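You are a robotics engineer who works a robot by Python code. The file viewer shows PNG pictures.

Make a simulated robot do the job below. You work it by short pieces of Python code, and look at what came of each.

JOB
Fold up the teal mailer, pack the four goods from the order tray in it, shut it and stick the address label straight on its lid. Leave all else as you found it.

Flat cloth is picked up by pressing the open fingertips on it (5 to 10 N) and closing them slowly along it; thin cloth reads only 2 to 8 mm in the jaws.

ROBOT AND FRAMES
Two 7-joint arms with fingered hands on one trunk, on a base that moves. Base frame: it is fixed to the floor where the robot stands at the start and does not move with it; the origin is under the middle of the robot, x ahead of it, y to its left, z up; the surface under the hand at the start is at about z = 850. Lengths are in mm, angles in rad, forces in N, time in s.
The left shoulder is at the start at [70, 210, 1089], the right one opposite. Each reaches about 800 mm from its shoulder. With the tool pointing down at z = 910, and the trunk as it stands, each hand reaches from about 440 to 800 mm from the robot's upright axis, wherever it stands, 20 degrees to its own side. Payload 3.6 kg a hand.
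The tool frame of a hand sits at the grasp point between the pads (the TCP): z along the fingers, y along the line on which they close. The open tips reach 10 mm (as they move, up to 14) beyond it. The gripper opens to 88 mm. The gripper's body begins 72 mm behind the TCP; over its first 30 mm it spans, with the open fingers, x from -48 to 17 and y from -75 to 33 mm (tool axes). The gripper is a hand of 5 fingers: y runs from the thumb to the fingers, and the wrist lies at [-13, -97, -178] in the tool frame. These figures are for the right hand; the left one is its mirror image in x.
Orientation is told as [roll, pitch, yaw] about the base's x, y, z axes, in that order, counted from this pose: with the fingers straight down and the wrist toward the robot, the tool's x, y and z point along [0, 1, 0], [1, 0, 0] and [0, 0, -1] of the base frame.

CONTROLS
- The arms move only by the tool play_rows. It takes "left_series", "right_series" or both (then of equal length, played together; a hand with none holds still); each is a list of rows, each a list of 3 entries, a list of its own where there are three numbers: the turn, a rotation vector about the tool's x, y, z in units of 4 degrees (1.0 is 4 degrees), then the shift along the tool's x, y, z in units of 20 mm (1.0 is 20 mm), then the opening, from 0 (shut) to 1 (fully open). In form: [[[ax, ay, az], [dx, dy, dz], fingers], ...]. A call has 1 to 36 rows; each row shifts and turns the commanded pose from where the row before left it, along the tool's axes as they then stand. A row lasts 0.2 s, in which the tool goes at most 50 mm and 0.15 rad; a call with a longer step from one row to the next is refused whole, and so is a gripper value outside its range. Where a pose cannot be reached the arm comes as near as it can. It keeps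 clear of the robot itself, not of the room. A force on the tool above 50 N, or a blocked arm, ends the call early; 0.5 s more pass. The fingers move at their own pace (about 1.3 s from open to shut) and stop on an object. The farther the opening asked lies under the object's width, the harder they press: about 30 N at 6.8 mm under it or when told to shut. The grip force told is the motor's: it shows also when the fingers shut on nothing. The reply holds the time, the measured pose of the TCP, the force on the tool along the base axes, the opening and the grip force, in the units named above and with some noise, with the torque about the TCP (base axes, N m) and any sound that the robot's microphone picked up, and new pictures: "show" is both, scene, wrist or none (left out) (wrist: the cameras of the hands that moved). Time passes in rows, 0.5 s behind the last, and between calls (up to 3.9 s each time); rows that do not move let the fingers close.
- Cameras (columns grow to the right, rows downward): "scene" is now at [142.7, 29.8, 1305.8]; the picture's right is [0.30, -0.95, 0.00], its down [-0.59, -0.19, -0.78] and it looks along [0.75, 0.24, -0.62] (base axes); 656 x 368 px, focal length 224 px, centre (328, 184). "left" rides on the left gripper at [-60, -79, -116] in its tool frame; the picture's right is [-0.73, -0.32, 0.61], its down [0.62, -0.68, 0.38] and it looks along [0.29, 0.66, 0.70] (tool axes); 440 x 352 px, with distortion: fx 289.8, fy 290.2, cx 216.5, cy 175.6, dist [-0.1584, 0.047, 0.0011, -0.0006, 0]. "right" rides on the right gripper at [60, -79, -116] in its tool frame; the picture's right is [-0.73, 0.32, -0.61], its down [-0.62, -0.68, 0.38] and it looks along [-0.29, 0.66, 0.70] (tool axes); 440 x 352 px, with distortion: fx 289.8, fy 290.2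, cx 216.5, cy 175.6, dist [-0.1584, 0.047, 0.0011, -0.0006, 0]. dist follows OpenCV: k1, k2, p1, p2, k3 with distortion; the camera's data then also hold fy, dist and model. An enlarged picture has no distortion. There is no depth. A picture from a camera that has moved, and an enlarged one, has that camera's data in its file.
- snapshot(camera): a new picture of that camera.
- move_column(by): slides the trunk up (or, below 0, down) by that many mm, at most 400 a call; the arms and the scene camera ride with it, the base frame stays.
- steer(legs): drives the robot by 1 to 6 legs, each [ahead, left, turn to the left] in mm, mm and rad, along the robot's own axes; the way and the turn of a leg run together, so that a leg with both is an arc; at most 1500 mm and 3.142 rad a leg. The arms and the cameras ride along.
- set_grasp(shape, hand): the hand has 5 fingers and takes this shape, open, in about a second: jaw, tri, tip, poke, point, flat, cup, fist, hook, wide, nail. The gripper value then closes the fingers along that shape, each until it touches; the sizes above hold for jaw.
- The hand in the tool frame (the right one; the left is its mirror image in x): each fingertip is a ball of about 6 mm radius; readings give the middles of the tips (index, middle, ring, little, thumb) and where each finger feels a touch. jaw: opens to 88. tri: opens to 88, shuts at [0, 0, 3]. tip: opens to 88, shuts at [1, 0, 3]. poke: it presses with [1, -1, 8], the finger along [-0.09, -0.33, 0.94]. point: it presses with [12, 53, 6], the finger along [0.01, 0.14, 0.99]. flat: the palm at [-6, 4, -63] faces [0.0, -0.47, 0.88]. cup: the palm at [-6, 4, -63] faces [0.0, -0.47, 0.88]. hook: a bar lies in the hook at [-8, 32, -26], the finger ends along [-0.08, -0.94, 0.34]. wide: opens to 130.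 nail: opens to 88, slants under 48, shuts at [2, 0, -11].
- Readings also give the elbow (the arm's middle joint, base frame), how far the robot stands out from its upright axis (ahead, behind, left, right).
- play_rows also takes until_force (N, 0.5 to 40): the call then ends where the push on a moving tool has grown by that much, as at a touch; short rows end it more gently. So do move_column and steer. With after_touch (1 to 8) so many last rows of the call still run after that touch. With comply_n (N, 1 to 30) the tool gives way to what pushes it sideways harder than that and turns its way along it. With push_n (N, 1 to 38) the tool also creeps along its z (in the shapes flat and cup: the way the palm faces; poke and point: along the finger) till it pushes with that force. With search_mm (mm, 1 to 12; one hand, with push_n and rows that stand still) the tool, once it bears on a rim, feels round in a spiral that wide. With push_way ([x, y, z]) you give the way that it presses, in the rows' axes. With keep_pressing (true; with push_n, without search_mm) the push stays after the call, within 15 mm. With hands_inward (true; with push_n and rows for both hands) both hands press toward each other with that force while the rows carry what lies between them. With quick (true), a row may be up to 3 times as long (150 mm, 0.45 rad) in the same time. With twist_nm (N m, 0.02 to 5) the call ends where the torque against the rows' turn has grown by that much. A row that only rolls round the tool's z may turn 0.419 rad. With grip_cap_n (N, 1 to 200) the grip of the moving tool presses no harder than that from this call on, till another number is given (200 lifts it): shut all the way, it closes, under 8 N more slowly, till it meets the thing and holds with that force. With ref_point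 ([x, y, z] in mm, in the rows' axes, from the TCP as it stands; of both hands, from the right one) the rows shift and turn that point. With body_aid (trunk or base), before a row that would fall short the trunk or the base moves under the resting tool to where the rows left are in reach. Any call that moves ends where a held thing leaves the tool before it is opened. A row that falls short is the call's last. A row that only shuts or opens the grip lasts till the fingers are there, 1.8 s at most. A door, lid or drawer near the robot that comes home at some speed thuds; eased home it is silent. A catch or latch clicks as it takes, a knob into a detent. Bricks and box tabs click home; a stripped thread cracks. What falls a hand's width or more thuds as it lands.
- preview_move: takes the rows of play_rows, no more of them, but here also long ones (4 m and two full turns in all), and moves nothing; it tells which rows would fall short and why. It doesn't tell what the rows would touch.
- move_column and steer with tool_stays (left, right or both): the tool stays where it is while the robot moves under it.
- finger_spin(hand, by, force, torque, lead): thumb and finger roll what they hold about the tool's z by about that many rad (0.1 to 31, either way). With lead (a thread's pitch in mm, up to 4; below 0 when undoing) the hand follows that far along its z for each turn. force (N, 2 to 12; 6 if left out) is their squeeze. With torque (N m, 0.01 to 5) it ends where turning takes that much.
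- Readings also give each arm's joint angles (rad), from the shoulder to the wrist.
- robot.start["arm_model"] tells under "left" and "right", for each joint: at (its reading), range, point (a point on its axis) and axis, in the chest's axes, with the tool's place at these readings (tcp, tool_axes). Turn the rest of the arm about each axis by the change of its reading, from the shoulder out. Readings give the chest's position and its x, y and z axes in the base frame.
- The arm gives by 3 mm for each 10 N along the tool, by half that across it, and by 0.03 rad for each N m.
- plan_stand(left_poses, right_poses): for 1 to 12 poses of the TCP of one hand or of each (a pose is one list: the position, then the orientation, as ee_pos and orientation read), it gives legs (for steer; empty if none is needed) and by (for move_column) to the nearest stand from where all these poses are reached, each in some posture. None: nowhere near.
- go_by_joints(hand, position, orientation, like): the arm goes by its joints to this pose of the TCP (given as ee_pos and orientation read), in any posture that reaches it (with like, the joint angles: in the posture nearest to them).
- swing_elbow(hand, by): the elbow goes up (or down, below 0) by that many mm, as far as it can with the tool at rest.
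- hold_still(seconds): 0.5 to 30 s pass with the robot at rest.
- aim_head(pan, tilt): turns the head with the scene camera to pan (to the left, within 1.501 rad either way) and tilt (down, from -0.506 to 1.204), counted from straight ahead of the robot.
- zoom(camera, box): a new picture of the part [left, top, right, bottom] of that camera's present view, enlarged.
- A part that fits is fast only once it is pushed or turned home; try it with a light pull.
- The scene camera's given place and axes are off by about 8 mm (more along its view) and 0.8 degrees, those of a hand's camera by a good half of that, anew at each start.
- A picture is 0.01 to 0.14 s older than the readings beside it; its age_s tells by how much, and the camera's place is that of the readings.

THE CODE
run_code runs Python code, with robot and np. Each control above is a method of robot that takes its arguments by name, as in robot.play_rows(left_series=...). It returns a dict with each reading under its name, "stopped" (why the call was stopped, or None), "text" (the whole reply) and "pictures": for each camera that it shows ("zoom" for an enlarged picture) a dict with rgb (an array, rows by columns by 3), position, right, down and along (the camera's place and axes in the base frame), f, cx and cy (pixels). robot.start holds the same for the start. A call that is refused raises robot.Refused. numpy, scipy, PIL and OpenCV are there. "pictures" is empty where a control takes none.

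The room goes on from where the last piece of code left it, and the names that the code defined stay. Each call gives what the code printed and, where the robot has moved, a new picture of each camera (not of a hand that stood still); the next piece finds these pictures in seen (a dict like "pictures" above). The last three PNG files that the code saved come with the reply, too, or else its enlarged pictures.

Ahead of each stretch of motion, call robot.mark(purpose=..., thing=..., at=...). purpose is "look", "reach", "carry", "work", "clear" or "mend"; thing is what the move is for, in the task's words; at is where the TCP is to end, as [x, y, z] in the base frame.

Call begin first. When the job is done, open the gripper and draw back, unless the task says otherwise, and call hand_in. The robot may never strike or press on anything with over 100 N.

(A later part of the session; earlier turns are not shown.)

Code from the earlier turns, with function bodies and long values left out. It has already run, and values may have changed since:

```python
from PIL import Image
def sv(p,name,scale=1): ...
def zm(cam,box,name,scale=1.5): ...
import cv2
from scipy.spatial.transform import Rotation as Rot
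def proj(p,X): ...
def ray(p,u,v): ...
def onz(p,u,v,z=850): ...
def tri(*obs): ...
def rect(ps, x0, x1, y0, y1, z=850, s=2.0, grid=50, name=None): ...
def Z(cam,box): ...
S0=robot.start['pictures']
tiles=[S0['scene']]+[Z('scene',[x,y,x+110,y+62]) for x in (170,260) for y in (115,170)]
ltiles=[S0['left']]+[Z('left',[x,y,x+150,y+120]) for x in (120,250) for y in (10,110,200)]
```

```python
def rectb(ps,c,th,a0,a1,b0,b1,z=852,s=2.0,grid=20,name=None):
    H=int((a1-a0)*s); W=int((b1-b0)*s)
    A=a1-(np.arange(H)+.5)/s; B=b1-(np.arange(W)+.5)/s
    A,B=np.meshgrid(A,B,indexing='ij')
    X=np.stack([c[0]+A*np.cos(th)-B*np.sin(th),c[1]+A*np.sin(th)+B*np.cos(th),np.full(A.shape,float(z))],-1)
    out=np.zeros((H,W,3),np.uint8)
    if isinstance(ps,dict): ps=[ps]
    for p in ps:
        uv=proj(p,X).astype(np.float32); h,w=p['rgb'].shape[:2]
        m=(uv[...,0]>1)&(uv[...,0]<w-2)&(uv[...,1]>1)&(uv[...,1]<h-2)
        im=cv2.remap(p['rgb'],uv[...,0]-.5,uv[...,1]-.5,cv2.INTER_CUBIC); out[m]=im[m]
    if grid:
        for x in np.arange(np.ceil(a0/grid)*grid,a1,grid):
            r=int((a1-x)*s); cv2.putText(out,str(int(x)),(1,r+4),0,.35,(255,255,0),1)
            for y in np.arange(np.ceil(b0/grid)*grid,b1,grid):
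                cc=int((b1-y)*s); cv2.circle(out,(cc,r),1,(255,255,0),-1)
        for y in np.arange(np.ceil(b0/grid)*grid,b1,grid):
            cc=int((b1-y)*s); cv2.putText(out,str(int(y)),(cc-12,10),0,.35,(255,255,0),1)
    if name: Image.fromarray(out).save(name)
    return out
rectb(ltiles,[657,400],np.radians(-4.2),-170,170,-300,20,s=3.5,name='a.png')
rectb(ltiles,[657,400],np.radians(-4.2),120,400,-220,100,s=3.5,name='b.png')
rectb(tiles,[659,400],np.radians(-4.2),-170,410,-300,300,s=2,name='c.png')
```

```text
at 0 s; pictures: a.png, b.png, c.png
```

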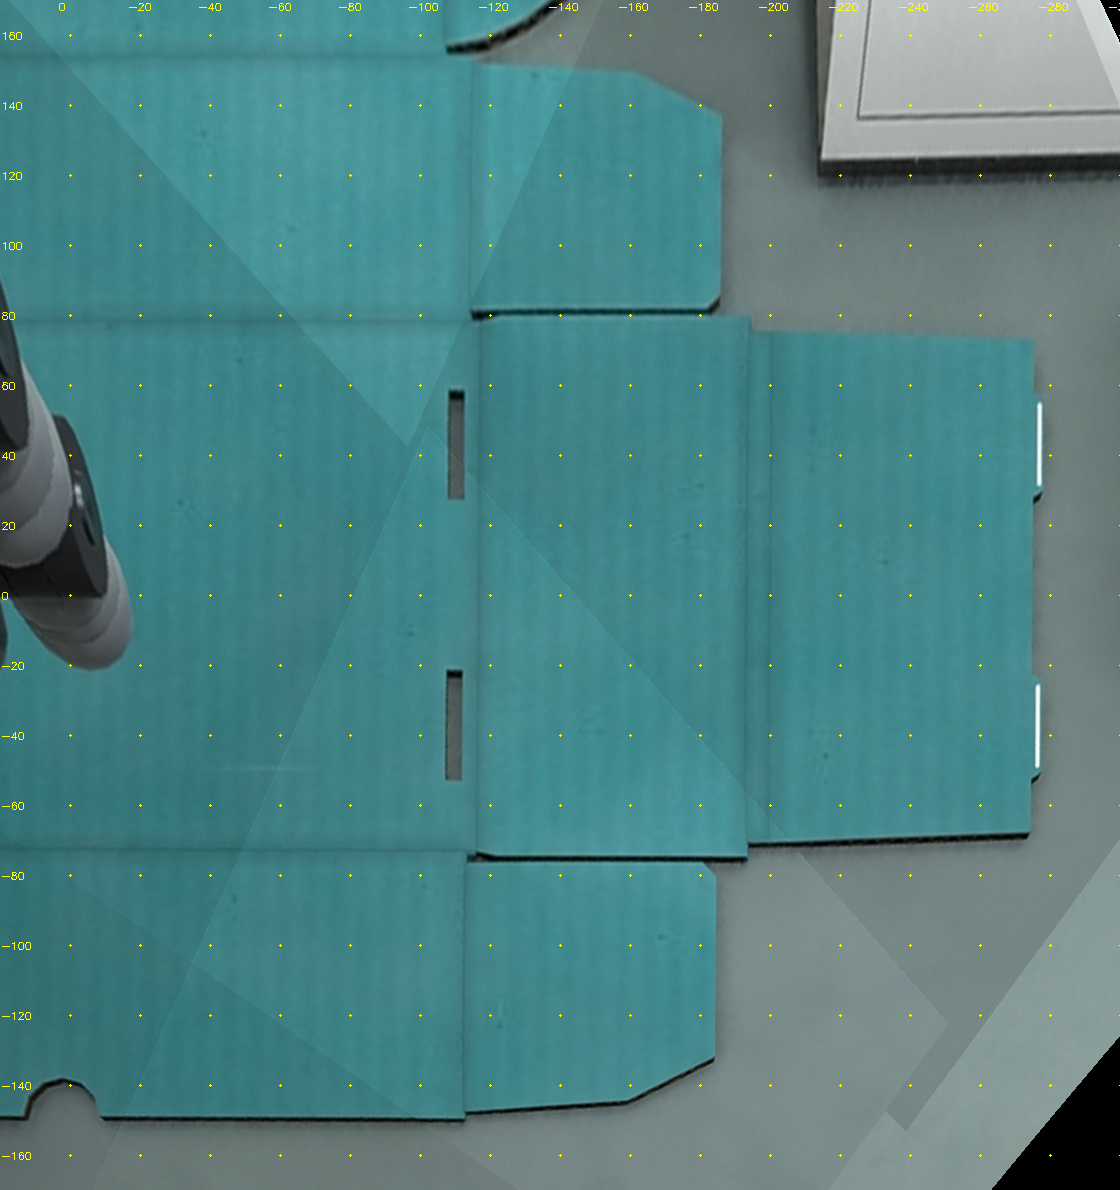

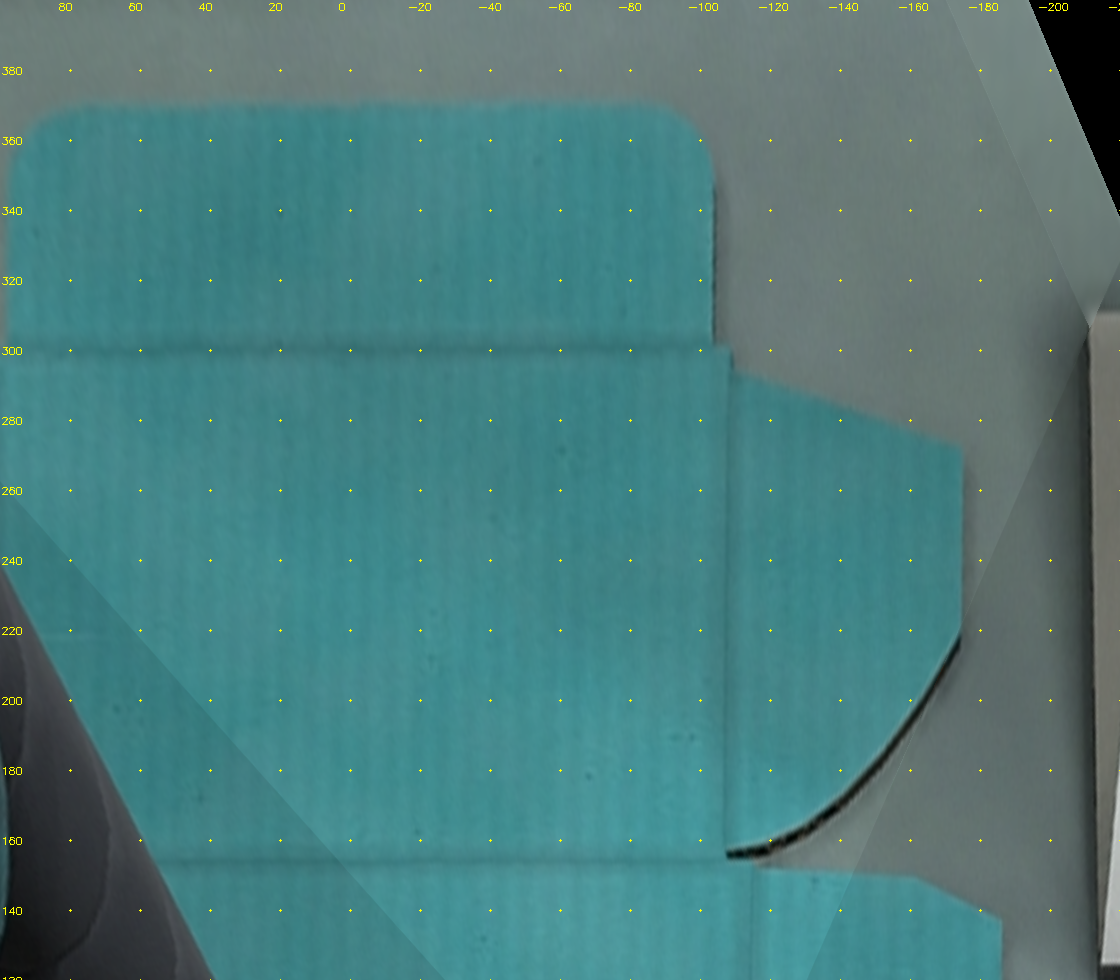

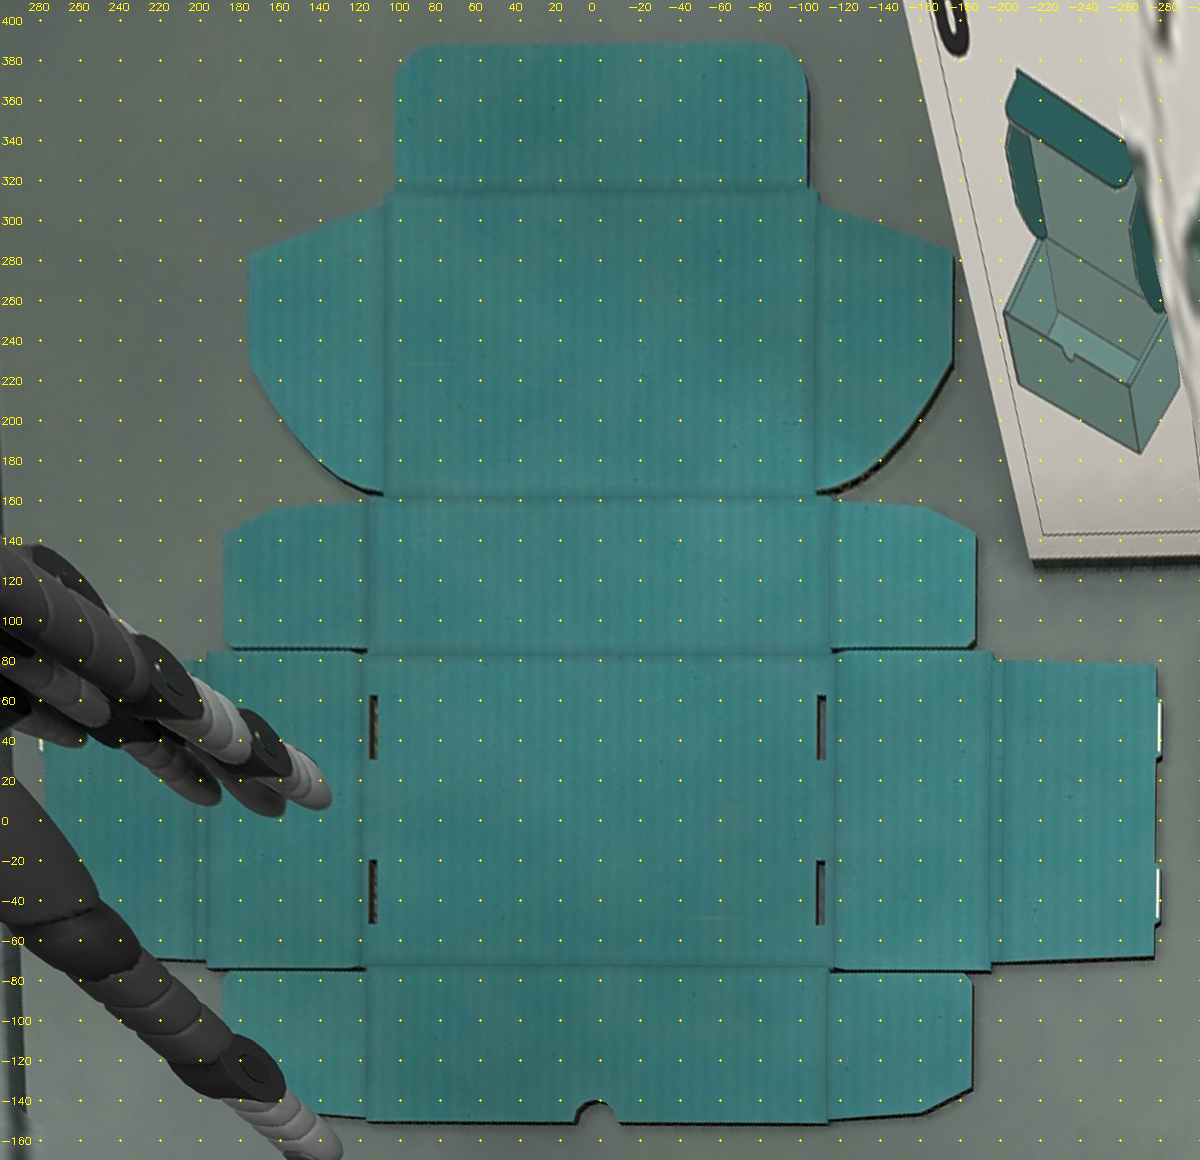

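```python
R0=np.array([[0,1,0],[1,0,0],[0,0,-1.]]).T
def Rof(o): return Rot.from_euler('xyz',o).as_matrix()@R0
def Oof(R): return Rot.from_matrix(R@R0.T).as_euler('xyz')
ST=dict(robot.start); LOG=[]
def upd(r,quiet=False):
    global ST
    for k,v in r.items():
        if k!='pictures': ST[k]=v
    LOG.append({k:v for k,v in r.items() if k!='pictures'})
    return r
def pose(h): return np.array(ST[h+'_ee_pos'],float),Rof(ST[h+'_orientation'])
AM=robot.start['arm_model']
def fk(h,q,full=False):
    m=AM[h]; R=np.eye(3); t=np.zeros(3); P=[];A=[]
    for i in range(7):
        p=np.array(m['point'][i]); a=np.array(m['axis'][i]); a=a/np.linalg.norm(a)
        P.append(R@p+t); A.append(R@a)
        Ri=Rot.from_rotvec(a*(q[i]-m['at'][i])).as_matrix()
        t=R@(p-Ri@p)+t; R=R@Ri
    pos=R@np.array(m['tcp'])+t; Rt=R@np.array(m['tool_axes']).T
    return (pos,Rt,np.array(P),np.array(A)) if full else (pos,Rt)
def chest(): return np.array(ST['chest position'],float),np.array(ST['chest axes'],float).T
def ik(h,p,R,q0,ch=None,it=60,mid=0.0):
    c,C=ch if ch is not None else chest()
    pc=C.T@(np.array(p)-c); Rc=C.T@R; q=np.array(q0,float); rg=np.array(AM[h]['range'])
    lo,hi=rg[:,0]+.03,rg[:,1]-.03
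    for k in range(it):
        pp,RR,P,A=fk(h,q,True)
        e=np.r_[(pc-pp)/300,Rot.from_matrix(Rc@RR.T).as_rotvec()]
        if np.linalg.norm(e)<5e-4 and (mid==0 or k>15): break
        J=np.vstack([np.cross(A,pp-P).T/300,A.T])
        W=np.ones(7)
        for _ in range(2):
            Jw=J*W; Ji=(W[:,None])*(Jw.T@np.linalg.inv(Jw@Jw.T+1e-3*np.eye(6)))
            dq=Ji@e
            bad=((q<=lo+1e-6)&(dq<0))|((q>=hi-1e-6)&(dq>0)); W[bad]=1e-3
        if mid and k<=12:
            u=(q-(lo+hi)/2)/((hi-lo)/2); g=-mid*u**5
            dq=dq+(np.eye(7)-Ji@J)@g
        n=np.abs(dq).max()
        if n>.3: dq*=.3/n
        q=np.clip(q+dq,lo,hi)
    pp,RR=fk(h,q)
    return q,np.linalg.norm(pc-pp),np.linalg.norm(Rot.from_matrix(Rc@RR.T).as_rotvec())
for h in('left','right'):
    c,C=chest(); p,R=fk(h,ST[h+'_joint angles']); print(C@p+c,Oof(C@R))
robot.mark(purpose='look',thing='floor in front of the teal mailer',at=ST['left_ee_pos'])
r=upd(robot.aim_head(pan=0.75,tilt=1.15)); P1=r['pictures']['scene']; sv(P1,'a.png',2)
print(r['text'])
```

```text
[ 403.59  328.64 1054.59] [ 0. -0.  0.]
[ 557.2   -98.39 1146.96] [-0. -0. -0.]
time_s: 1.3
left_ee_pos: [405.3, 328.3, 1054.4]
left_orientation: [-0.001, 0.003, 0.001]
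left_force: [-0.9, -0.6, 0.1]
left_ft_torque: [0.01, -0.03, 0.01]
left_grip_width: 87.5
left_grasp_force: 0.0
left_shape: jaw
left_fingertips: [[-3.9, 49.0, 1.6], [8.4, 49.9, 2.5], [23.5, 50.6, 0.4], [35.6, 48.1, -15.8], [0.1, -49.9, 1.3]]
left_joint angles: [0.291, 1.777, 0.154, 2.267, 1.59, -1.288, 0.747]
left_elbow: [76.4, 511.3, 1160.2]
right_ee_pos: [560.2, -97.2, 1145.1]
right_orientation: [-0.001, 0.002, 0.0]
right_force: [0.3, -0.3, -0.2]
right_ft_torque: [-0.01, 0.02, -0.01]
right_grip_width: 87.4
right_grasp_force: 0.1
right_shape: jaw
right_fingertips: [[5.4, 48.6, 2.3], [-8.7, 50.6, 2.8], [-23.1, 50.2, 0.7], [-35.6, 47.4, -15.9], [0.5, -50.5, 1.3]]
right_joint angles: [2.229, 0.532, -1.737, 1.557, -1.557, 1.412, -2.119]
right_elbow: [294.2, -340.7, 1257.5]
trunk travel left (down, up): [-625.0, 315.0]
robot x, y, heading: [-1.5, 3.1, 0.002]
stands out: [624.0, 267.0, 584.0, 409.0]
chest position: [2.0, 1.2, 1088.4]
chest axes: [[1.0, 0.0, -0.0022], [0.0, 1.0, -0.0009], [0.0022, 0.0009, 1.0]]
head pan, tilt: [0.749, 1.15]
at 1 s; pictures: scene, a.png
```

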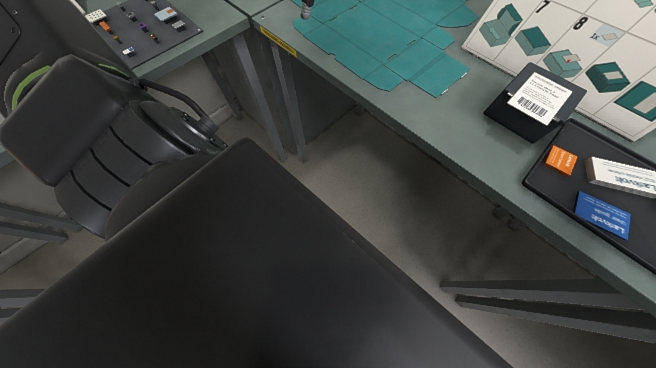

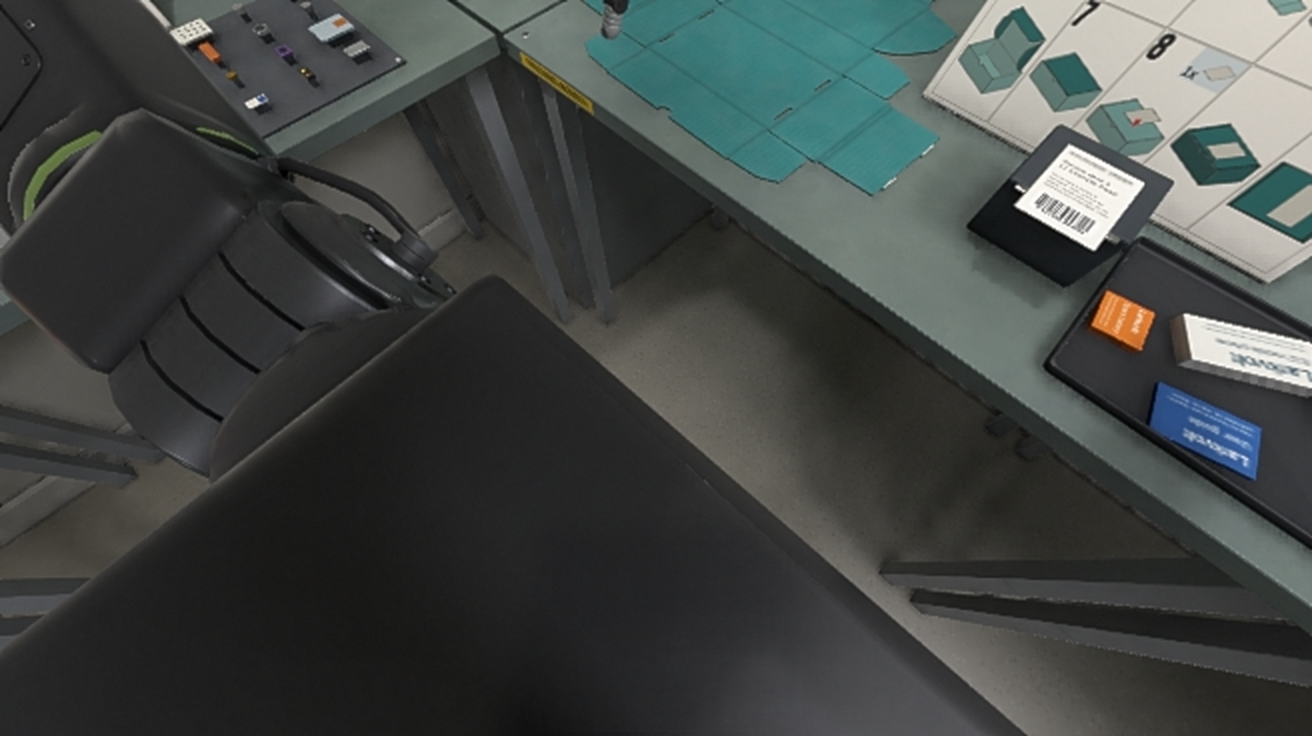

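```python
print('side table edge',onz(P1,134,81),onz(P1,245,22),'legs',onz(P1,283,160,0),onz(P1,303,161,0),onz(P1,65,235,0))
BX=dict(c=np.array([659.,400.,850.]),th=np.radians(-4.2))
def Bp(a,b,z=0):
    th=BX['th']; return BX['c']+np.array([a*np.cos(th)-b*np.sin(th),a*np.sin(th)+b*np.cos(th),z])
def Rz(t): return Rot.from_euler('z',t).as_matrix()
def BR(yaw=0,pitch=0,roll=0):
    # degrees; pitch>0: fingers tilt toward the wrist side (-y tool), applied before yaw
    return Rz(BX['th']+np.radians(yaw))@Rot.from_euler('xy',np.radians([roll,pitch])).as_matrix()@R0
def toB(X):
    return Rz(-BX['th'])@(np.array(X)-BX['c'])
def margin(h,q):
    rg=np.array(AM[h]['range']); return np.minimum(q-rg[:,0],rg[:,1]-q)
rng=np.random.default_rng(0)
def best(h,p,R,ch,n=6):
    out=None; rg=np.array(AM[h]['range'])
    seeds=[np.array(AM[h]['at'])]+[rg[:,0]+(rg[:,1]-rg[:,0])*rng.uniform(.15,.85,7) for _ in range(n)]
    for s in seeds:
        q,e,er=ik(h,p,R,s,ch,mid=.3,it=40)
        sc=margin(h,q).min() if e<1 and er<.01 else -(e/100+er)
        if out is None or sc>out[0]: out=(sc,q)
    return out
poses={'right':[('front',Bp(-135,-50,5),BR(10)),('hold',Bp(0,-50,8),BR(30)),('side',Bp(0,-260,5),BR(90)),('sideup',Bp(0,-110,160),BR(90)),('dust',Bp(245,-160,5),BR(70)),('ear',Bp(115,-170,5),BR(80))],
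'left':[('front',Bp(-135,50,5),BR(-10)),('hold',Bp(0,50,8),BR(-30)),('side',Bp(0,260,5),BR(-90)),('sideup',Bp(0,110,160),BR(-90)),('dust',Bp(245,160,5),BR(-70)),('ear',Bp(115,170,5),BR(-80))]}
import time; t=time.time()
for x in (60,140):
  for zc in (1088,1200):
    ch=(np.array([x,380,zc]),Rz(-.02))
    print(x,zc,[(h[0]+n,round(best(h,p,R,ch,3)[0],2)) for h in poses for n,p,R in poses[h]])
print(time.time()-t)
```

```text
side table edge [108.23 733.82 850.  ] [456.49 718.19 850.  ] legs [437.58 760.28   0.  ] [520.98 659.44   0.  ] [-727.31 1301.31    0.  ]
60 1088 [('rfront', np.float64(0.27)), ('rhold', np.float64(0.59)), ('rside', np.float64(-0.32)), ('rsideup', np.float64(0.06)), ('rdust', np.float64(-1.81)), ('rear', np.float64(-0.31)), ('lfront', np.float64(0.27)), ('lhold', np.float64(0.14)), ('lside', np.float64(-0.29)), ('lsideup', np.float64(0.03)), ('ldust', np.float64(-1.74)), ('lear', np.float64(-0.64))]
60 1200 [('rfront', np.float64(0.28)), ('rhold', np.float64(0.64)), ('rside', np.float64(0.32)), ('rsideup', np.float64(-0.63)), ('rdust', np.float64(-1.71)), ('rear', np.float64(-0.49)), ('lfront', np.float64(0.29)), ('lhold', np.float64(0.24)), ('lside', np.float64(-0.11)), ('lsideup', np.float64(-0.52)), ('ldust', np.float64(-1.87)), ('lear', np.float64(-0.83))]
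140 1088 [('rfront', np.float64(0.17)), ('rhold', np.float64(0.48)), ('rside', np.float64(0.18)), ('rsideup', np.float64(0.03)), ('rdust', np.float64(-0.66)), ('rear', np.float64(0.31)), ('lfront', np.float64(0.03)), ('lhold', np.float64(0.51)), ('lside', np.float64(0.1)), ('lsideup', np.float64(0.13)), ('ldust', np.float64(-0.81)), ('lear', np.float64(0.07))]
140 1200 [('rfront', np.float64(0.13)), ('rhold', np.float64(0.42)), ('rside', np.float64(0.23)), ('rsideup', np.float64(-0.76)), ('rdust', np.float64(-0.87)), ('rear', np.float64(0.54)), ('lfront', np.float64(0.2)), ('lhold', np.float64(-0.08)), ('lside', np.float64(-0.7)), ('lsideup', np.float64(0.05)), ('ldust', np.float64(-1.17)), ('lear', np.float64(-0.05))]
1.9287605285644531
at 1 s; pictures: none, as the robot has not moved
```

```python
robot.mark(purpose='reach',thing='teal mailer',at=[695,280,1145])
r=upd(robot.steer(legs=[[135,395,-0.04]])); print(r['stopped'],ST['robot x, y, heading'],ST['stands out'])
r=upd(robot.aim_head(pan=0.0,tilt=0.8))
r=upd(robot.set_grasp(shape='nail',hand='right'))
r=upd(robot.set_grasp(shape='nail',hand='left')); print(r['text'])
```

```text
None [142.5, 392.3, -0.034] [624.0, 267.0, 584.0, 409.0]
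time_s: 7.7
left_ee_pos: [561.0, 703.5, 1053.5]
left_orientation: [-0.001, 0.002, -0.035]
left_force: [-0.3, -0.1, -0.1]
left_ft_torque: [0.0, 0.01, 0.0]
left_grip_width: 85.8
left_grasp_force: 0.2
left_shape: nail
left_fingertips: [[0.4, 47.9, 2.2], [7.0, -2.0, -35.8], [21.4, -6.0, -43.0], [29.6, -7.5, -48.1], [0.1, -49.9, 1.3]]
left_joint angles: [0.284, 1.78, 0.157, 2.265, 1.59, -1.283, 0.747]
left_elbow: [239.6, 894.3, 1163.4]
right_ee_pos: [698.9, 272.6, 1145.2]
right_orientation: [-0.003, 0.0, -0.034]
right_force: [0.0, -0.9, -0.1]
right_ft_torque: [-0.01, -0.02, 0.0]
right_grip_width: 82.9
right_grasp_force: 0.1
right_shape: nail
right_fingertips: [[-0.1, 48.8, 2.5], [-7.5, -3.4, -40.1], [-21.1, -7.3, -46.4], [-30.0, -6.7, -52.4], [0.5, -50.5, 1.3]]
right_joint angles: [2.231, 0.532, -1.737, 1.557, -1.557, 1.412, -2.119]
right_elbow: [426.9, 36.3, 1259.0]
trunk travel left (down, up): [-625.0, 315.0]
robot x, y, heading: [142.5, 392.3, -0.034]
stands out: [617.0, 267.0, 584.0, 410.0]
chest position: [144.6, 389.8, 1089.8]
chest axes: [[0.9994, -0.0354, -0.0022], [0.0354, 0.9994, -0.0009], [0.0022, 0.0008, 1.0]]
head pan, tilt: [-0.002, 0.799]
at 8 s; pictures: scene, right, left
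```

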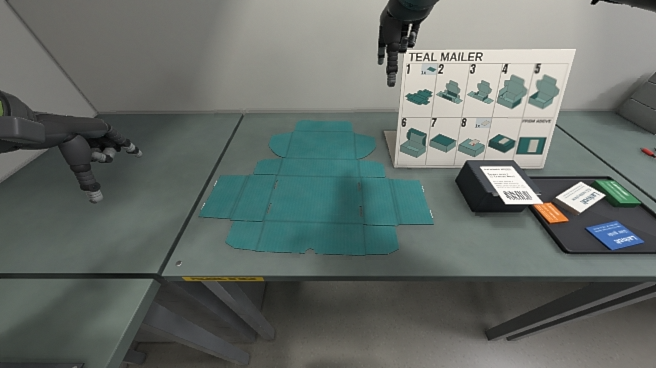

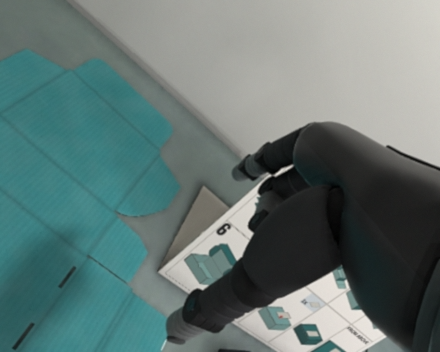

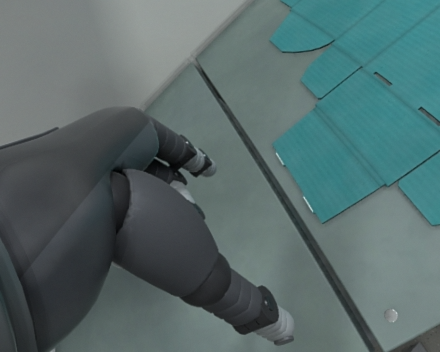

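```python
S1=dict(seen)
T1=[S1['scene']]+[Z('scene',[x,y,x+130,y+73]) for x in (190,310) for y in (112,150,190)]
rectb(T1,[659,400],np.radians(-4.2),-200,410,-300,300,s=2,name='a.png')
zm('scene',[40,105,170,215],'b.png',2)
zm('left',[170,240,330,350],'c.png',2)
```

```text
at 8 s; pictures: a.png, b.png, c.png
```

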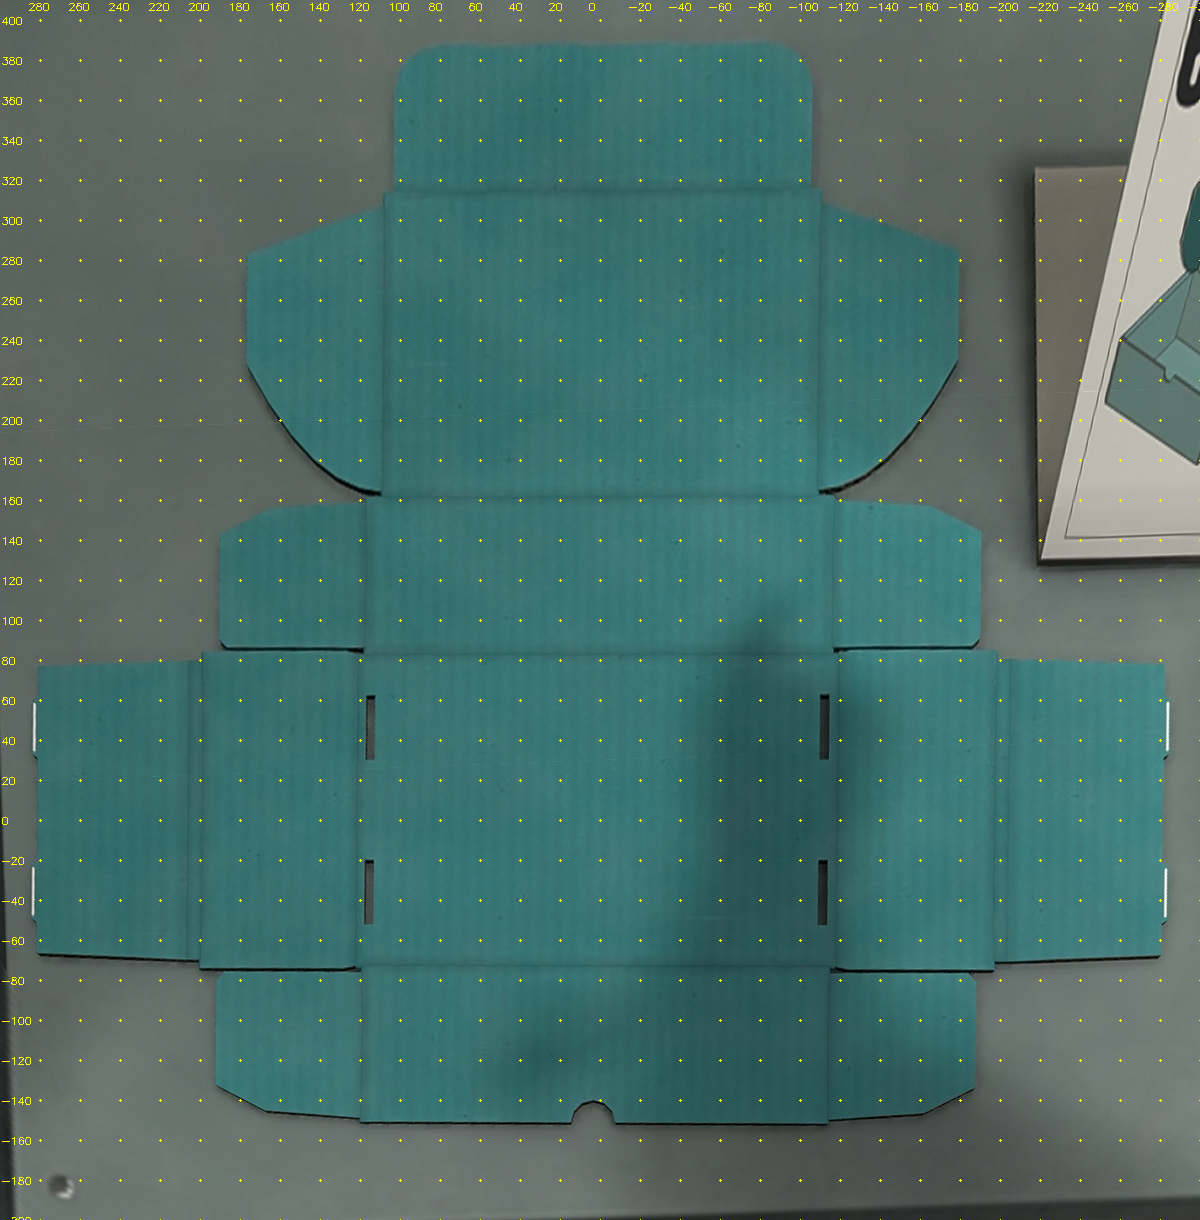

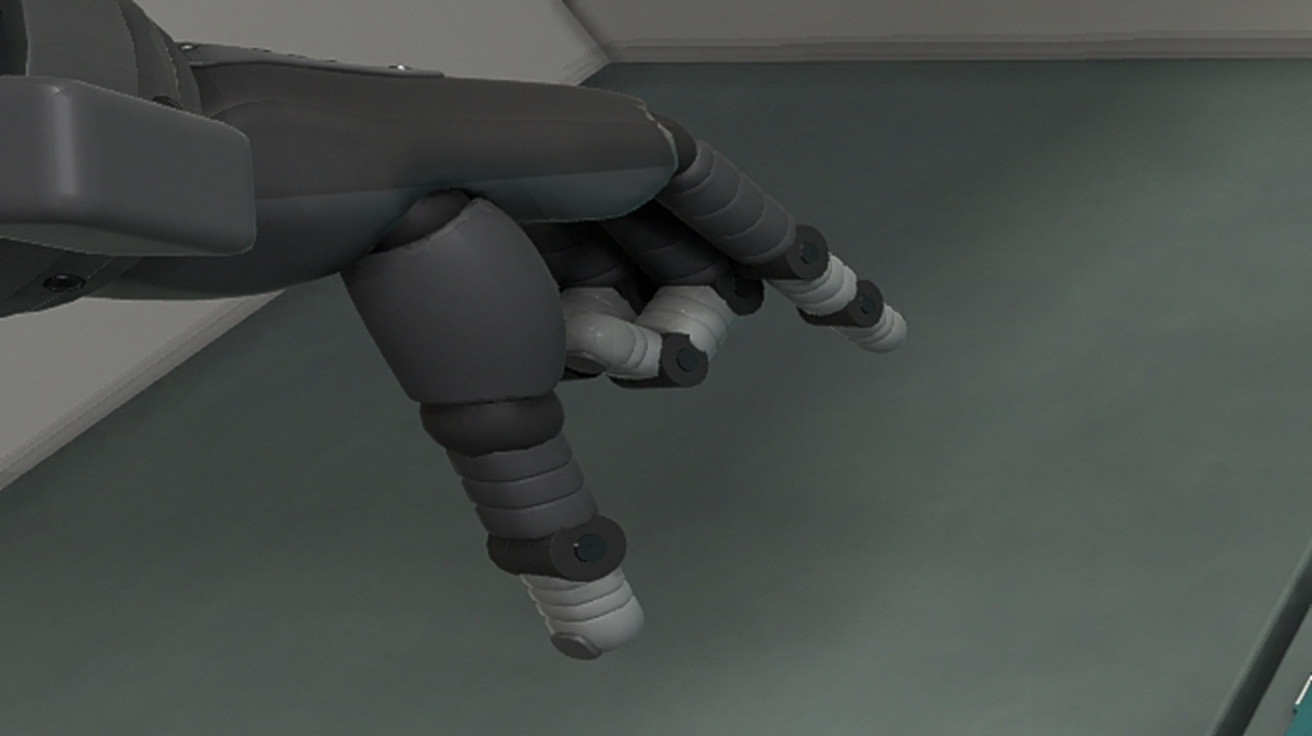

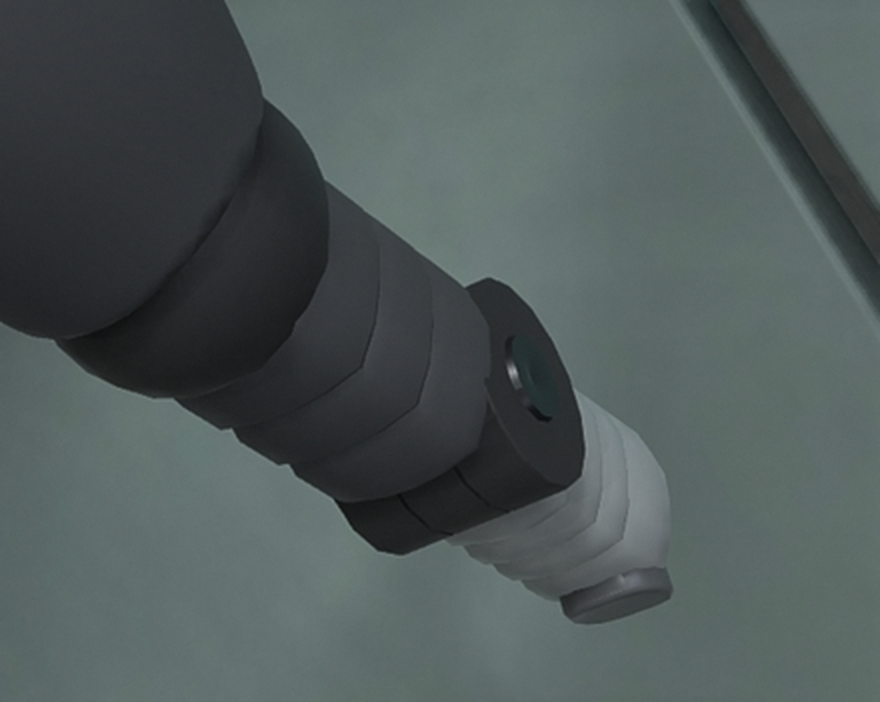

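```python
from scipy.spatial.transform import Slerp
from scipy.interpolate import PchipInterpolator
OP={'left':1.0,'right':1.0}
def rows_from(p0,R0_,targets):
    rows=[]; p=np.array(p0,float); R=R0_
    for (p1,R1,g) in targets:
        d=R.T@(np.array(p1)-p); w=Rot.from_matrix(R.T@R1).as_rotvec()
        rows.append([[float(x) for x in w/np.radians(4)],[float(x) for x in d/20],float(np.clip(g,0,1))]); p=np.array(p1,float); R=R1
    return rows
def path(h,wps,v=40,w=.12,n=None,start=None,ease=True):
    p0,Rs=start if start is not None else pose(h)
    W=[(np.array(p0,float),Rs,OP[h])]
    for x in wps:
        W.append((np.array(x[0],float) if x[0] is not None else W[-1][0], x[1] if len(x)>1 and x[1] is not None else W[-1][1], x[2] if len(x)>2 and x[2] is not None else W[-1][2]))
    s=[0]
    for A,B in zip(W,W[1:]):
        s.append(s[-1]+max(np.linalg.norm(B[0]-A[0])/v,np.linalg.norm(Rot.from_matrix(A[1].T@B[1]).as_rotvec())/w,abs(B[2]-A[2])/.16,.05))
    s=np.array(s); P=PchipInterpolator(s,np.array([x[0] for x in W])); SL=Slerp(s,Rot.from_matrix([x[1] for x in W]))
    N=n or max(1,int(np.ceil(s[-1]+(1.0 if ease and s[-1]>2 else 0))))
    while True:
        if ease and N>3:
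            sp=np.ones(N); sp[0]=sp[-1]=.5; u=np.cumsum(sp)/sp.sum()*s[-1]
        else: u=np.arange(1,N+1)/N*s[-1]
        u=np.minimum(u,s[-1])
        T=[(P(x),SL(x).as_matrix(),float(np.interp(x,s,[y[2] for y in W]))) for x in u]
        pp=np.array([p0]+[t[0] for t in T])
        if np.linalg.norm(np.diff(pp,axis=0),axis=1).max()<49 or n: return T
        N+=1
def plan(left=None,right=None,v=40,w=.12,start={},ease=True,tail=0):
    D={h:x for h,x in(('left',left),('right',right)) if x is not None}
    N=max(len(path(h,x,v,w,start=start.get(h),ease=ease)) for h,x in D.items())
    out={}
    for h,x in D.items():
        T=path(h,x,v,w,n=N,start=start.get(h),ease=ease); T=T+[T[-1]]*tail
        p0,Rs=start.get(h) or pose(h); out[h+'_series']=rows_from(p0,Rs,T)
    return out
def brief(hs=('left','right')):
    for h in hs:
        p,R=pose(h); o=np.degrees(Rot.from_matrix(Rz(-BX['th'])@R@R0.T).as_euler('xyz'))
        print(h[0],'B',toB(p).round(1),'rpy',o.round(1),'F',(Rz(-BX['th'])@np.array(ST[h+'_force'])).round(1),'w',ST[h+'_grip_width'],'g',ST[h+'_grasp_force'],'mar',margin(h,np.array(ST[h+'_joint angles'])).round(2), {k:v for k,v in LOG[-1].items() if k.startswith(h) and ('touch' in k or 'feel' in k)})
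KNOWN=set(robot.start.keys())
def play(S,show=None,quiet=False,**kw):
    n=len(next(iter(S.values()))); r=None
    for i in range(0,n,36):
        part={k:v[i:i+36] for k,v in S.items()}
        r=upd(robot.play_rows(**part,**kw,**({'show':show} if show else {})))
        for k,v in part.items(): OP[k[:-7]]=v[-1][2]
        if r['stopped']: break
    ex={k:v for k,v in r.items() if k not in KNOWN}
    if not quiet:
        print('t',r['time_s'],'stopped:',r['stopped'],ex); brief([k[:-7] for k in S])
    return r
def go(left=None,right=None,v=40,w=.12,start={},ease=True,tail=0,**kw):
    return play(plan(left,right,v,w,start,ease,tail),**kw)
def pv(left=None,right=None,v=40,w=.12,start={}):
    S=plan(left,right,v,w,start); n=len(next(iter(S.values())))
    if n>36: S=plan(left,right,v*n/33,w*n/33,start) 
    r=robot.preview_move(**S); print(n,'rows:',r['text'][:700]); return r
def mark(purpose,thing,at): robot.mark(purpose=purpose,thing=thing,at=[float(x) for x in at])
def tips(h):
    p,R=pose(h); return np.array([toB(p+R@np.array(t)) for t in ST[h+'_fingertips']])
BX['c']=np.array([661.,401.,850.])
Lw=[(Bp(20,110,110),BR(-30,-10),.4),(Bp(35,80,25),BR(-35,-10),.1)]
Rw=[(Bp(-90,-85,150),BR(10,-5),.5),(Bp(-145,-70,25),BR(10,-8),.35)]
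print(BR(0,-10)[:,2])
pv(Lw,Rw)
```

```text
[ 0.17 -0.01 -0.98]
10 rows: right hand would fall short: row 10 (row 10: joint 4 at its end (1 is at the shoulder); short by 20.0 mm and 0.017 rad; the last pose is in reach with the trunk moved by 50.0 mm; with body_aid the robot looks for a place from which the rows are in reach)
left fingertips at the last pose, as now bent (base frame): [[737.0, 447.0, 882.0], [698.0, 488.0, 911.0], [703.0, 502.0, 917.0], [707.0, 510.0, 922.0], [662.0, 509.0, 866.0]]
right fingertips at the last pose, as now bent (base frame): [[558.0, 346.0, 881.0], [502.0, 332.0, 916.0], [499.0, 319.0, 921.0], [499.0, 310.0, 927.0], [461.0, 336.0, 869.0]]
at 8 s; pictures: scene
```

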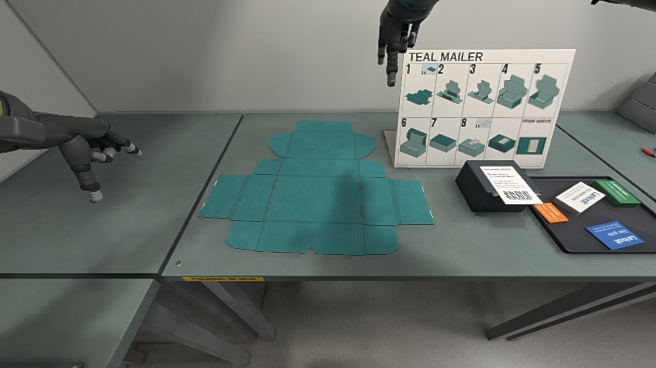

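```python
mark('reach','teal mailer',Bp(-145,-70,25))
r=upd(robot.move_column(by=70))
Rw=[(Bp(-90,-85,150),BR(10,-5),.5),(Bp(-145,-75,25),BR(10,-5),.35)]
r=pv(Lw,Rw)
if 'short' not in r['text']:
    go(Lw,Rw); print(ST['text'])
```

```text
11 rows: left hand would fall short: row 11 (row 11: joint 1, 2 at its end (1 is at the shoulder); short by 11.0 mm and 0.017 rad; another posture of the arm reaches the last pose; with body_aid the robot looks for a place from which the rows are in reach)
left fingertips at the last pose, as now bent (base frame): [[737.0, 447.0, 882.0], [697.0, 488.0, 915.0], [703.0, 502.0, 920.0], [708.0, 511.0, 925.0], [662.0, 508.0, 866.0]]
right fingertips at the last pose, as now bent (base frame): [[559.0, 342.0, 879.0], [504.0, 328.0, 916.0], [502.0, 315.0, 922.0], [502.0, 305.0, 928.0], [460.0, 332.0, 871.0]]
at 9 s; pictures: scene, right, left
```

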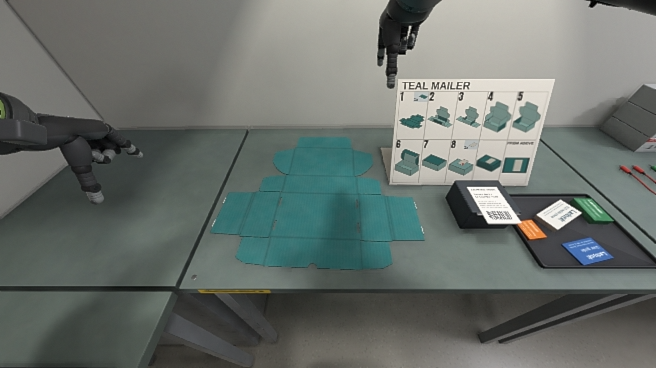

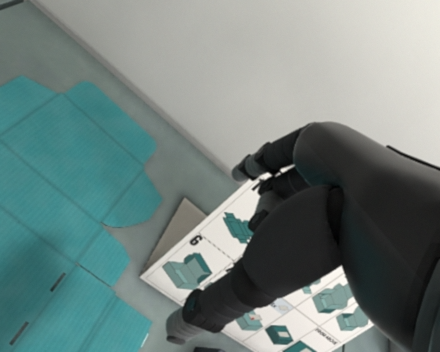

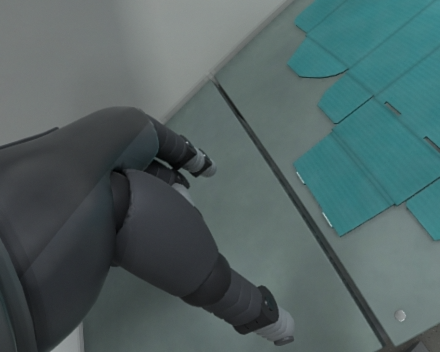

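```python
def sols(h,p,R,ch=None,n=40):
    ch=ch or chest(); rg=np.array(AM[h]['range']); out=[]
    for _ in range(n):
        s=rg[:,0]+(rg[:,1]-rg[:,0])*rng.uniform(.05,.95,7)
        q,e,er=ik(h,p,R,s,ch,mid=.3,it=50)
        if e<1 and er<.01:
            P=fk(h,q,True)[2]; out.append((margin(h,q).min(),q,ch[1]@P[3]+ch[0]))
    out.sort(key=lambda x:-x[0]); res=[]
    for o in out:
        if all(np.abs(o[1]-x[1]).max()>.8 for x in res): res.append(o)
    return res
for h,sg in(('left',1),('right',-1)):
  for n,p,R in [('hold',Bp(35,80*sg,5),BR(-35*sg,-10)),('front',Bp(-145,75*sg,5),BR(-10*sg,-5)),('side',Bp(0,260*sg,5),BR(-90*sg,-5)),('sideup',Bp(0,100*sg,150),BR(-90*sg,-15)),('pinch',Bp(0,114*sg,30),BR(-90*sg,0))]:
    print(h,n)
    for m,q,e in sols(h,p,R)[:4]: print('   ',round(m,2),q,e.round(0))
```

```text
left hold
    0.72 [ 1.28  0.83 -1.65  1.79  0.84 -0.59  0.64] [ 445.  795. 1090.]
    0.54 [ 1.34  0.82 -1.73  1.79 -2.32  0.56 -2.44] [ 449.  794. 1101.]
    0.36 [ 0.57  0.58 -0.66  1.79  0.77 -1.05  0.06] [388. 743. 947.]
    0.11 [ 0.39  0.26 -0.28  1.79 -2.54  1.29  2.89] [362. 663. 894.]
left front
    0.03 [ 1.22  0.9  -1.83  2.48  0.27 -1.38  1.56] [ 423.  813. 1079.]
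left side
    0.3 [ 1.58  0.9  -2.08  1.18 -0.53  1.11  1.38] [ 439.  813. 1147.]
    0.12 [ 1.18  0.94 -1.38  1.18  2.16 -1.29 -1.56] [ 419.  820. 1087.]
    0.08 [ 1.11  0.92 -1.25  1.18 -1.06  1.33  1.61] [ 417.  818. 1075.]
left sideup
    0.42 [ 1.74  0.84 -1.86  1.52 -0.58  1.    1.85] [ 450.  799. 1188.]
    0.31 [ 1.73  0.85 -1.84  1.52  2.56 -1.   -1.29] [ 450.  800. 1186.]
    0.03 [ 1.08  0.74 -0.86  1.52  1.93 -1.38 -0.97] [ 448.  779. 1063.]
    0.03 [ 1.08  0.74 -0.85  1.52 -1.21  1.38  2.17] [ 448.  779. 1063.]
left pinch
    0.55 [ 1.64  0.74 -2.01  1.48 -0.81  0.87  1.89] [ 471.  774. 1164.]
    0.44 [ 1.47  0.77 -1.75  1.48  2.12 -0.97 -1.15] [ 464.  782. 1131.]
    0.05 [ 0.96  0.68 -0.94  1.48 -1.52  1.37  2.13] [ 442.  764. 1027.]
right hold
    0.71 [ 1.42  0.66 -1.84  1.81  0.6  -0.68  1.09] [ 454.    2. 1111.]
    0.35 [ 1.17  0.68 -1.53  1.81 -2.51  0.8  -2.3 ] [ 435.   -2. 1060.]
    0.3 [ 0.61  0.46 -0.77  1.81  0.55 -1.11  0.29] [380.  52. 938.]
    0.05 [ 1.89  0.36 -2.52  1.81  0.2  -0.45  2.02] [ 486.   74. 1229.]
right front
    0.12 [ 1.91  0.13 -2.45  2.39 -2.61  1.28 -0.66] [ 500.  143. 1241.]
    0.11 [ 1.93  0.11 -2.46  2.39  0.53 -1.27  2.5 ] [ 499.  149. 1245.]
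right side
    0.5 [ 1.53  0.95 -1.95  1.46 -0.74  0.91  1.68] [ 395.  -65. 1140.]
    0.46 [ 1.44  0.97 -1.81  1.46  2.32 -0.95 -1.42] [ 390.  -68. 1127.]
    0.19 [ 0.93  0.93 -1.04  1.46 -1.25  1.22  1.9 ] [ 369.  -60. 1049.]
    0.03 [ 1.86 -0.13  2.54  1.46 -1.7  -1.38 -2.69] [ 505.  188. 1225.]
right sideup
    0.43 [ 1.41  0.78 -1.39  1.63 -1.03  0.98  2.27] [ 433.  -28. 1127.]
    0.35 [ 1.3   0.76 -1.22  1.63  2.01 -1.06 -0.83] [ 433.  -23. 1104.]
    0.06 [-1.09  2.5   0.82  1.63 -0.14  0.68  1.67] [ 438.    3. 1261.]
    0.03 [ 1.97  0.69 -2.19  1.63  2.83 -0.7  -1.34] [ 437.   -8. 1241.]
right pinch
    0.6 [ 1.52  0.68 -1.82  1.57 -1.09  0.81  2.24] [ 454.   -3. 1140.]
    0.53 [ 1.43  0.69 -1.68  1.57  1.94 -0.88 -0.86] [ 450.   -6. 1120.]
    0.06 [ 1.94  0.44 -2.5   1.57 -0.21  0.54  1.67] [ 475.   52. 1239.]
    0.03 [ 0.87  0.54 -0.83  1.57  1.42 -1.38 -0.8 ] [421.  29. 997.]
at 9 s; pictures: none, as the robot has not moved
```

```python
def jpath(h,q1):
    q0=np.array(ST[h+'_joint angles']); c,C=chest()
    for s in np.linspace(0,1,9):
        p,R,P,A=fk(h,q0+(q1-q0)*s,True); print('  ',(C@p+c).round(0),'z',(C@R[:,2]).round(2),'elbow',(C@P[3]+c).round(0))
qL,e,er=ik('left',Bp(25,95,110),BR(-35,-10),[1.4,.8,-1.7,1.8,.9,-.7,.6],mid=.3); print(qL,e,er); jpath('left',qL)
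qR,e,er=ik('right',Bp(-130,-85,100),BR(15,-5),[1.5,.7,-1.9,2.2,.5,-1.1,1.4],mid=.3); print(qR,e,er); jpath('right',qR)
for yaw in (10,20,30):
  for b in (-75,-95):
    print(yaw,b,[(round(m,2),q) for m,q,e in sols('right',Bp(-145,b,0),BR(yaw,-5),n=25) if q[5]<0][:2])
print(tri((S0['scene'],361,79),(S1['scene'],404,49)),tri((S0['scene'],343,169),(S1['scene'],394,167)))
```

```text
[ 1.41  0.94 -1.5   1.94  1.1  -0.79  0.51] 5.789632828550043e-09 2.8856691388893343e-11
   [ 558.  703. 1123.] z [ 0. -0. -1.] elbow [ 239.  896. 1231.]
   [ 578.  707. 1101.] z [ 0.03 -0.09 -1.  ] elbow [ 245.  901. 1197.]
   [ 599.  700. 1076.] z [ 0.04 -0.17 -0.98] elbow [ 259.  902. 1166.]
   [ 621.  680. 1051.] z [ 0.05 -0.23 -0.97] elbow [ 281.  898. 1140.]
   [ 642.  649. 1029.] z [ 0.05 -0.26 -0.96] elbow [ 308.  889. 1121.]
   [ 661.  611. 1008.] z [ 0.06 -0.26 -0.96] elbow [ 338.  877. 1110.]
   [675. 569. 991.] z [ 0.07 -0.24 -0.97] elbow [ 370.  860. 1107.]
   [685. 528. 975.] z [ 0.09 -0.19 -0.98] elbow [ 401.  841. 1114.]
   [693. 494. 960.] z [ 0.13 -0.11 -0.98] elbow [ 430.  819. 1128.]
[ 1.95  0.52 -2.1   2.48  0.76 -1.29  1.95] 2.2951613020117576 0.003838354547208902
   [ 695.  271. 1214.] z [-0. -0. -1.] elbow [ 424.   37. 1325.]
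   [ 657.  376. 1184.] z [-0.17  0.56 -0.81] elbow [ 430.   37. 1316.]
   [ 616.  451. 1186.] z [-0.2   0.93 -0.32] elbow [ 436.   37. 1307.]
   [ 599.  489. 1197.] z [0.09 0.99 0.14] elbow [ 442.   37. 1298.]
   [ 606.  495. 1186.] z [0.56 0.8  0.21] elbow [ 447.   36. 1288.]
   [ 616.  477. 1143.] z [ 0.85  0.5  -0.13] elbow [ 452.   36. 1278.]
   [ 608.  443. 1076.] z [ 0.76  0.23 -0.61] elbow [ 456.   36. 1268.]
   [ 577.  393. 1006.] z [ 0.41  0.07 -0.91] elbow [ 460.   36. 1258.]
   [527. 327. 950.] z [ 0.08  0.01 -1.  ] elbow [ 464.   35. 1248.]
10 -75 [(np.float64(0.06), array([ 1.8 ,  0.23, -2.37,  2.38,  0.5 , -1.36,  2.35]))]
10 -95 [(np.float64(0.09), array([ 1.89,  0.21, -2.48,  2.42,  0.45, -1.3 ,  2.45]))]
20 -75 [(np.float64(0.09), array([ 1.62,  0.47, -2.22,  2.39,  0.36, -1.33,  1.97]))]
20 -95 [(np.float64(0.08), array([ 1.54,  0.61, -2.16,  2.43,  0.31, -1.33,  1.85]))]
30 -75 [(np.float64(0.12), array([ 1.66,  0.53, -2.26,  2.39,  0.3 , -1.15,  1.84])), (np.float64(0.05), array([ 0.86,  0.73, -1.46,  2.39,  0.29, -1.36,  1.14]))]
30 -95 [(np.float64(0.09), array([ 1.26,  0.79, -1.87,  2.42,  0.3 , -1.22,  1.42]))]
(array([ 926.48,  165.15, 1120.83]), [1.4789886730635593, 1.478988673063711]) (array([765.69, 174.15, 862.88]), [2.3720003445512323, 2.372000344551174])
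at 9 s; pictures: none, as the robot has not moved
```

```python
mark('reach','teal mailer',Bp(-130,-80,90))
r=upd(robot.steer(legs=[[-60,0,0]])); print(ST['robot x, y, heading'])
T2=[r['pictures']['scene']]+[Z('scene',[x,y,x+130,y+73]) for x in (200,310) for y in (120,185)]
def gj(h,p,R,q):
    q,e,er=ik(h,p,R,q,mid=.3); print(q,e,er)
    r=upd(robot.go_by_joints(hand=h,position=[float(x) for x in p],orientation=[float(x) for x in Oof(R)],like=[float(x) for x in q]))
    print(r['stopped'],r['time_s'],ST[h+'_joint angles']); brief([h]); return r
gj('right',Bp(-130,-80,90),BR(12,-5),[1.5,.7,-1.9,2.2,.5,-1.1,1.4])
mark('reach','teal mailer',Bp(25,90,100))
gj('left',Bp(25,90,100),BR(-35,-10),[1.4,.8,-1.7,1.8,.9,-.7,.6])
```

```text
[79.4, 388.5, -0.037]
[ 1.84  0.55 -2.03  2.28  0.76 -1.26  1.8 ] 1.4983718120872425e-08 6.61607459586238e-11
None 15.2 [1.923, 0.51, -2.124, 2.292, 0.759, -1.192, 1.88]
r B [-128.9  -80.3   90.8] rpy [ 0.1 -5.1 12. ] F [ 0.5 -0.7  0.3] w 82.9 g 0.0 mar [1.04 0.91 0.44 0.22 2.1  0.22 1.12] {}
[ 1.4   0.79 -1.5   1.66  1.22 -0.73  0.32] 3.5214524391905456e-09 1.7062639547785467e-11
None 18.4 [1.367, 0.796, -1.447, 1.679, 1.189, -0.766, 0.328]
l B [ 24.4  90.3 100.1] rpy [ -0.2 -10.1 -34.9] F [0.2 0.7 0.6] w 85.8 g 0.1 mar [1.6  1.2  1.12 0.83 1.67 0.65 2.67] {}
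at 18 s; pictures: scene, right, left, 049_zoom.png, 050_zoom.png, 051_zoom.png
```

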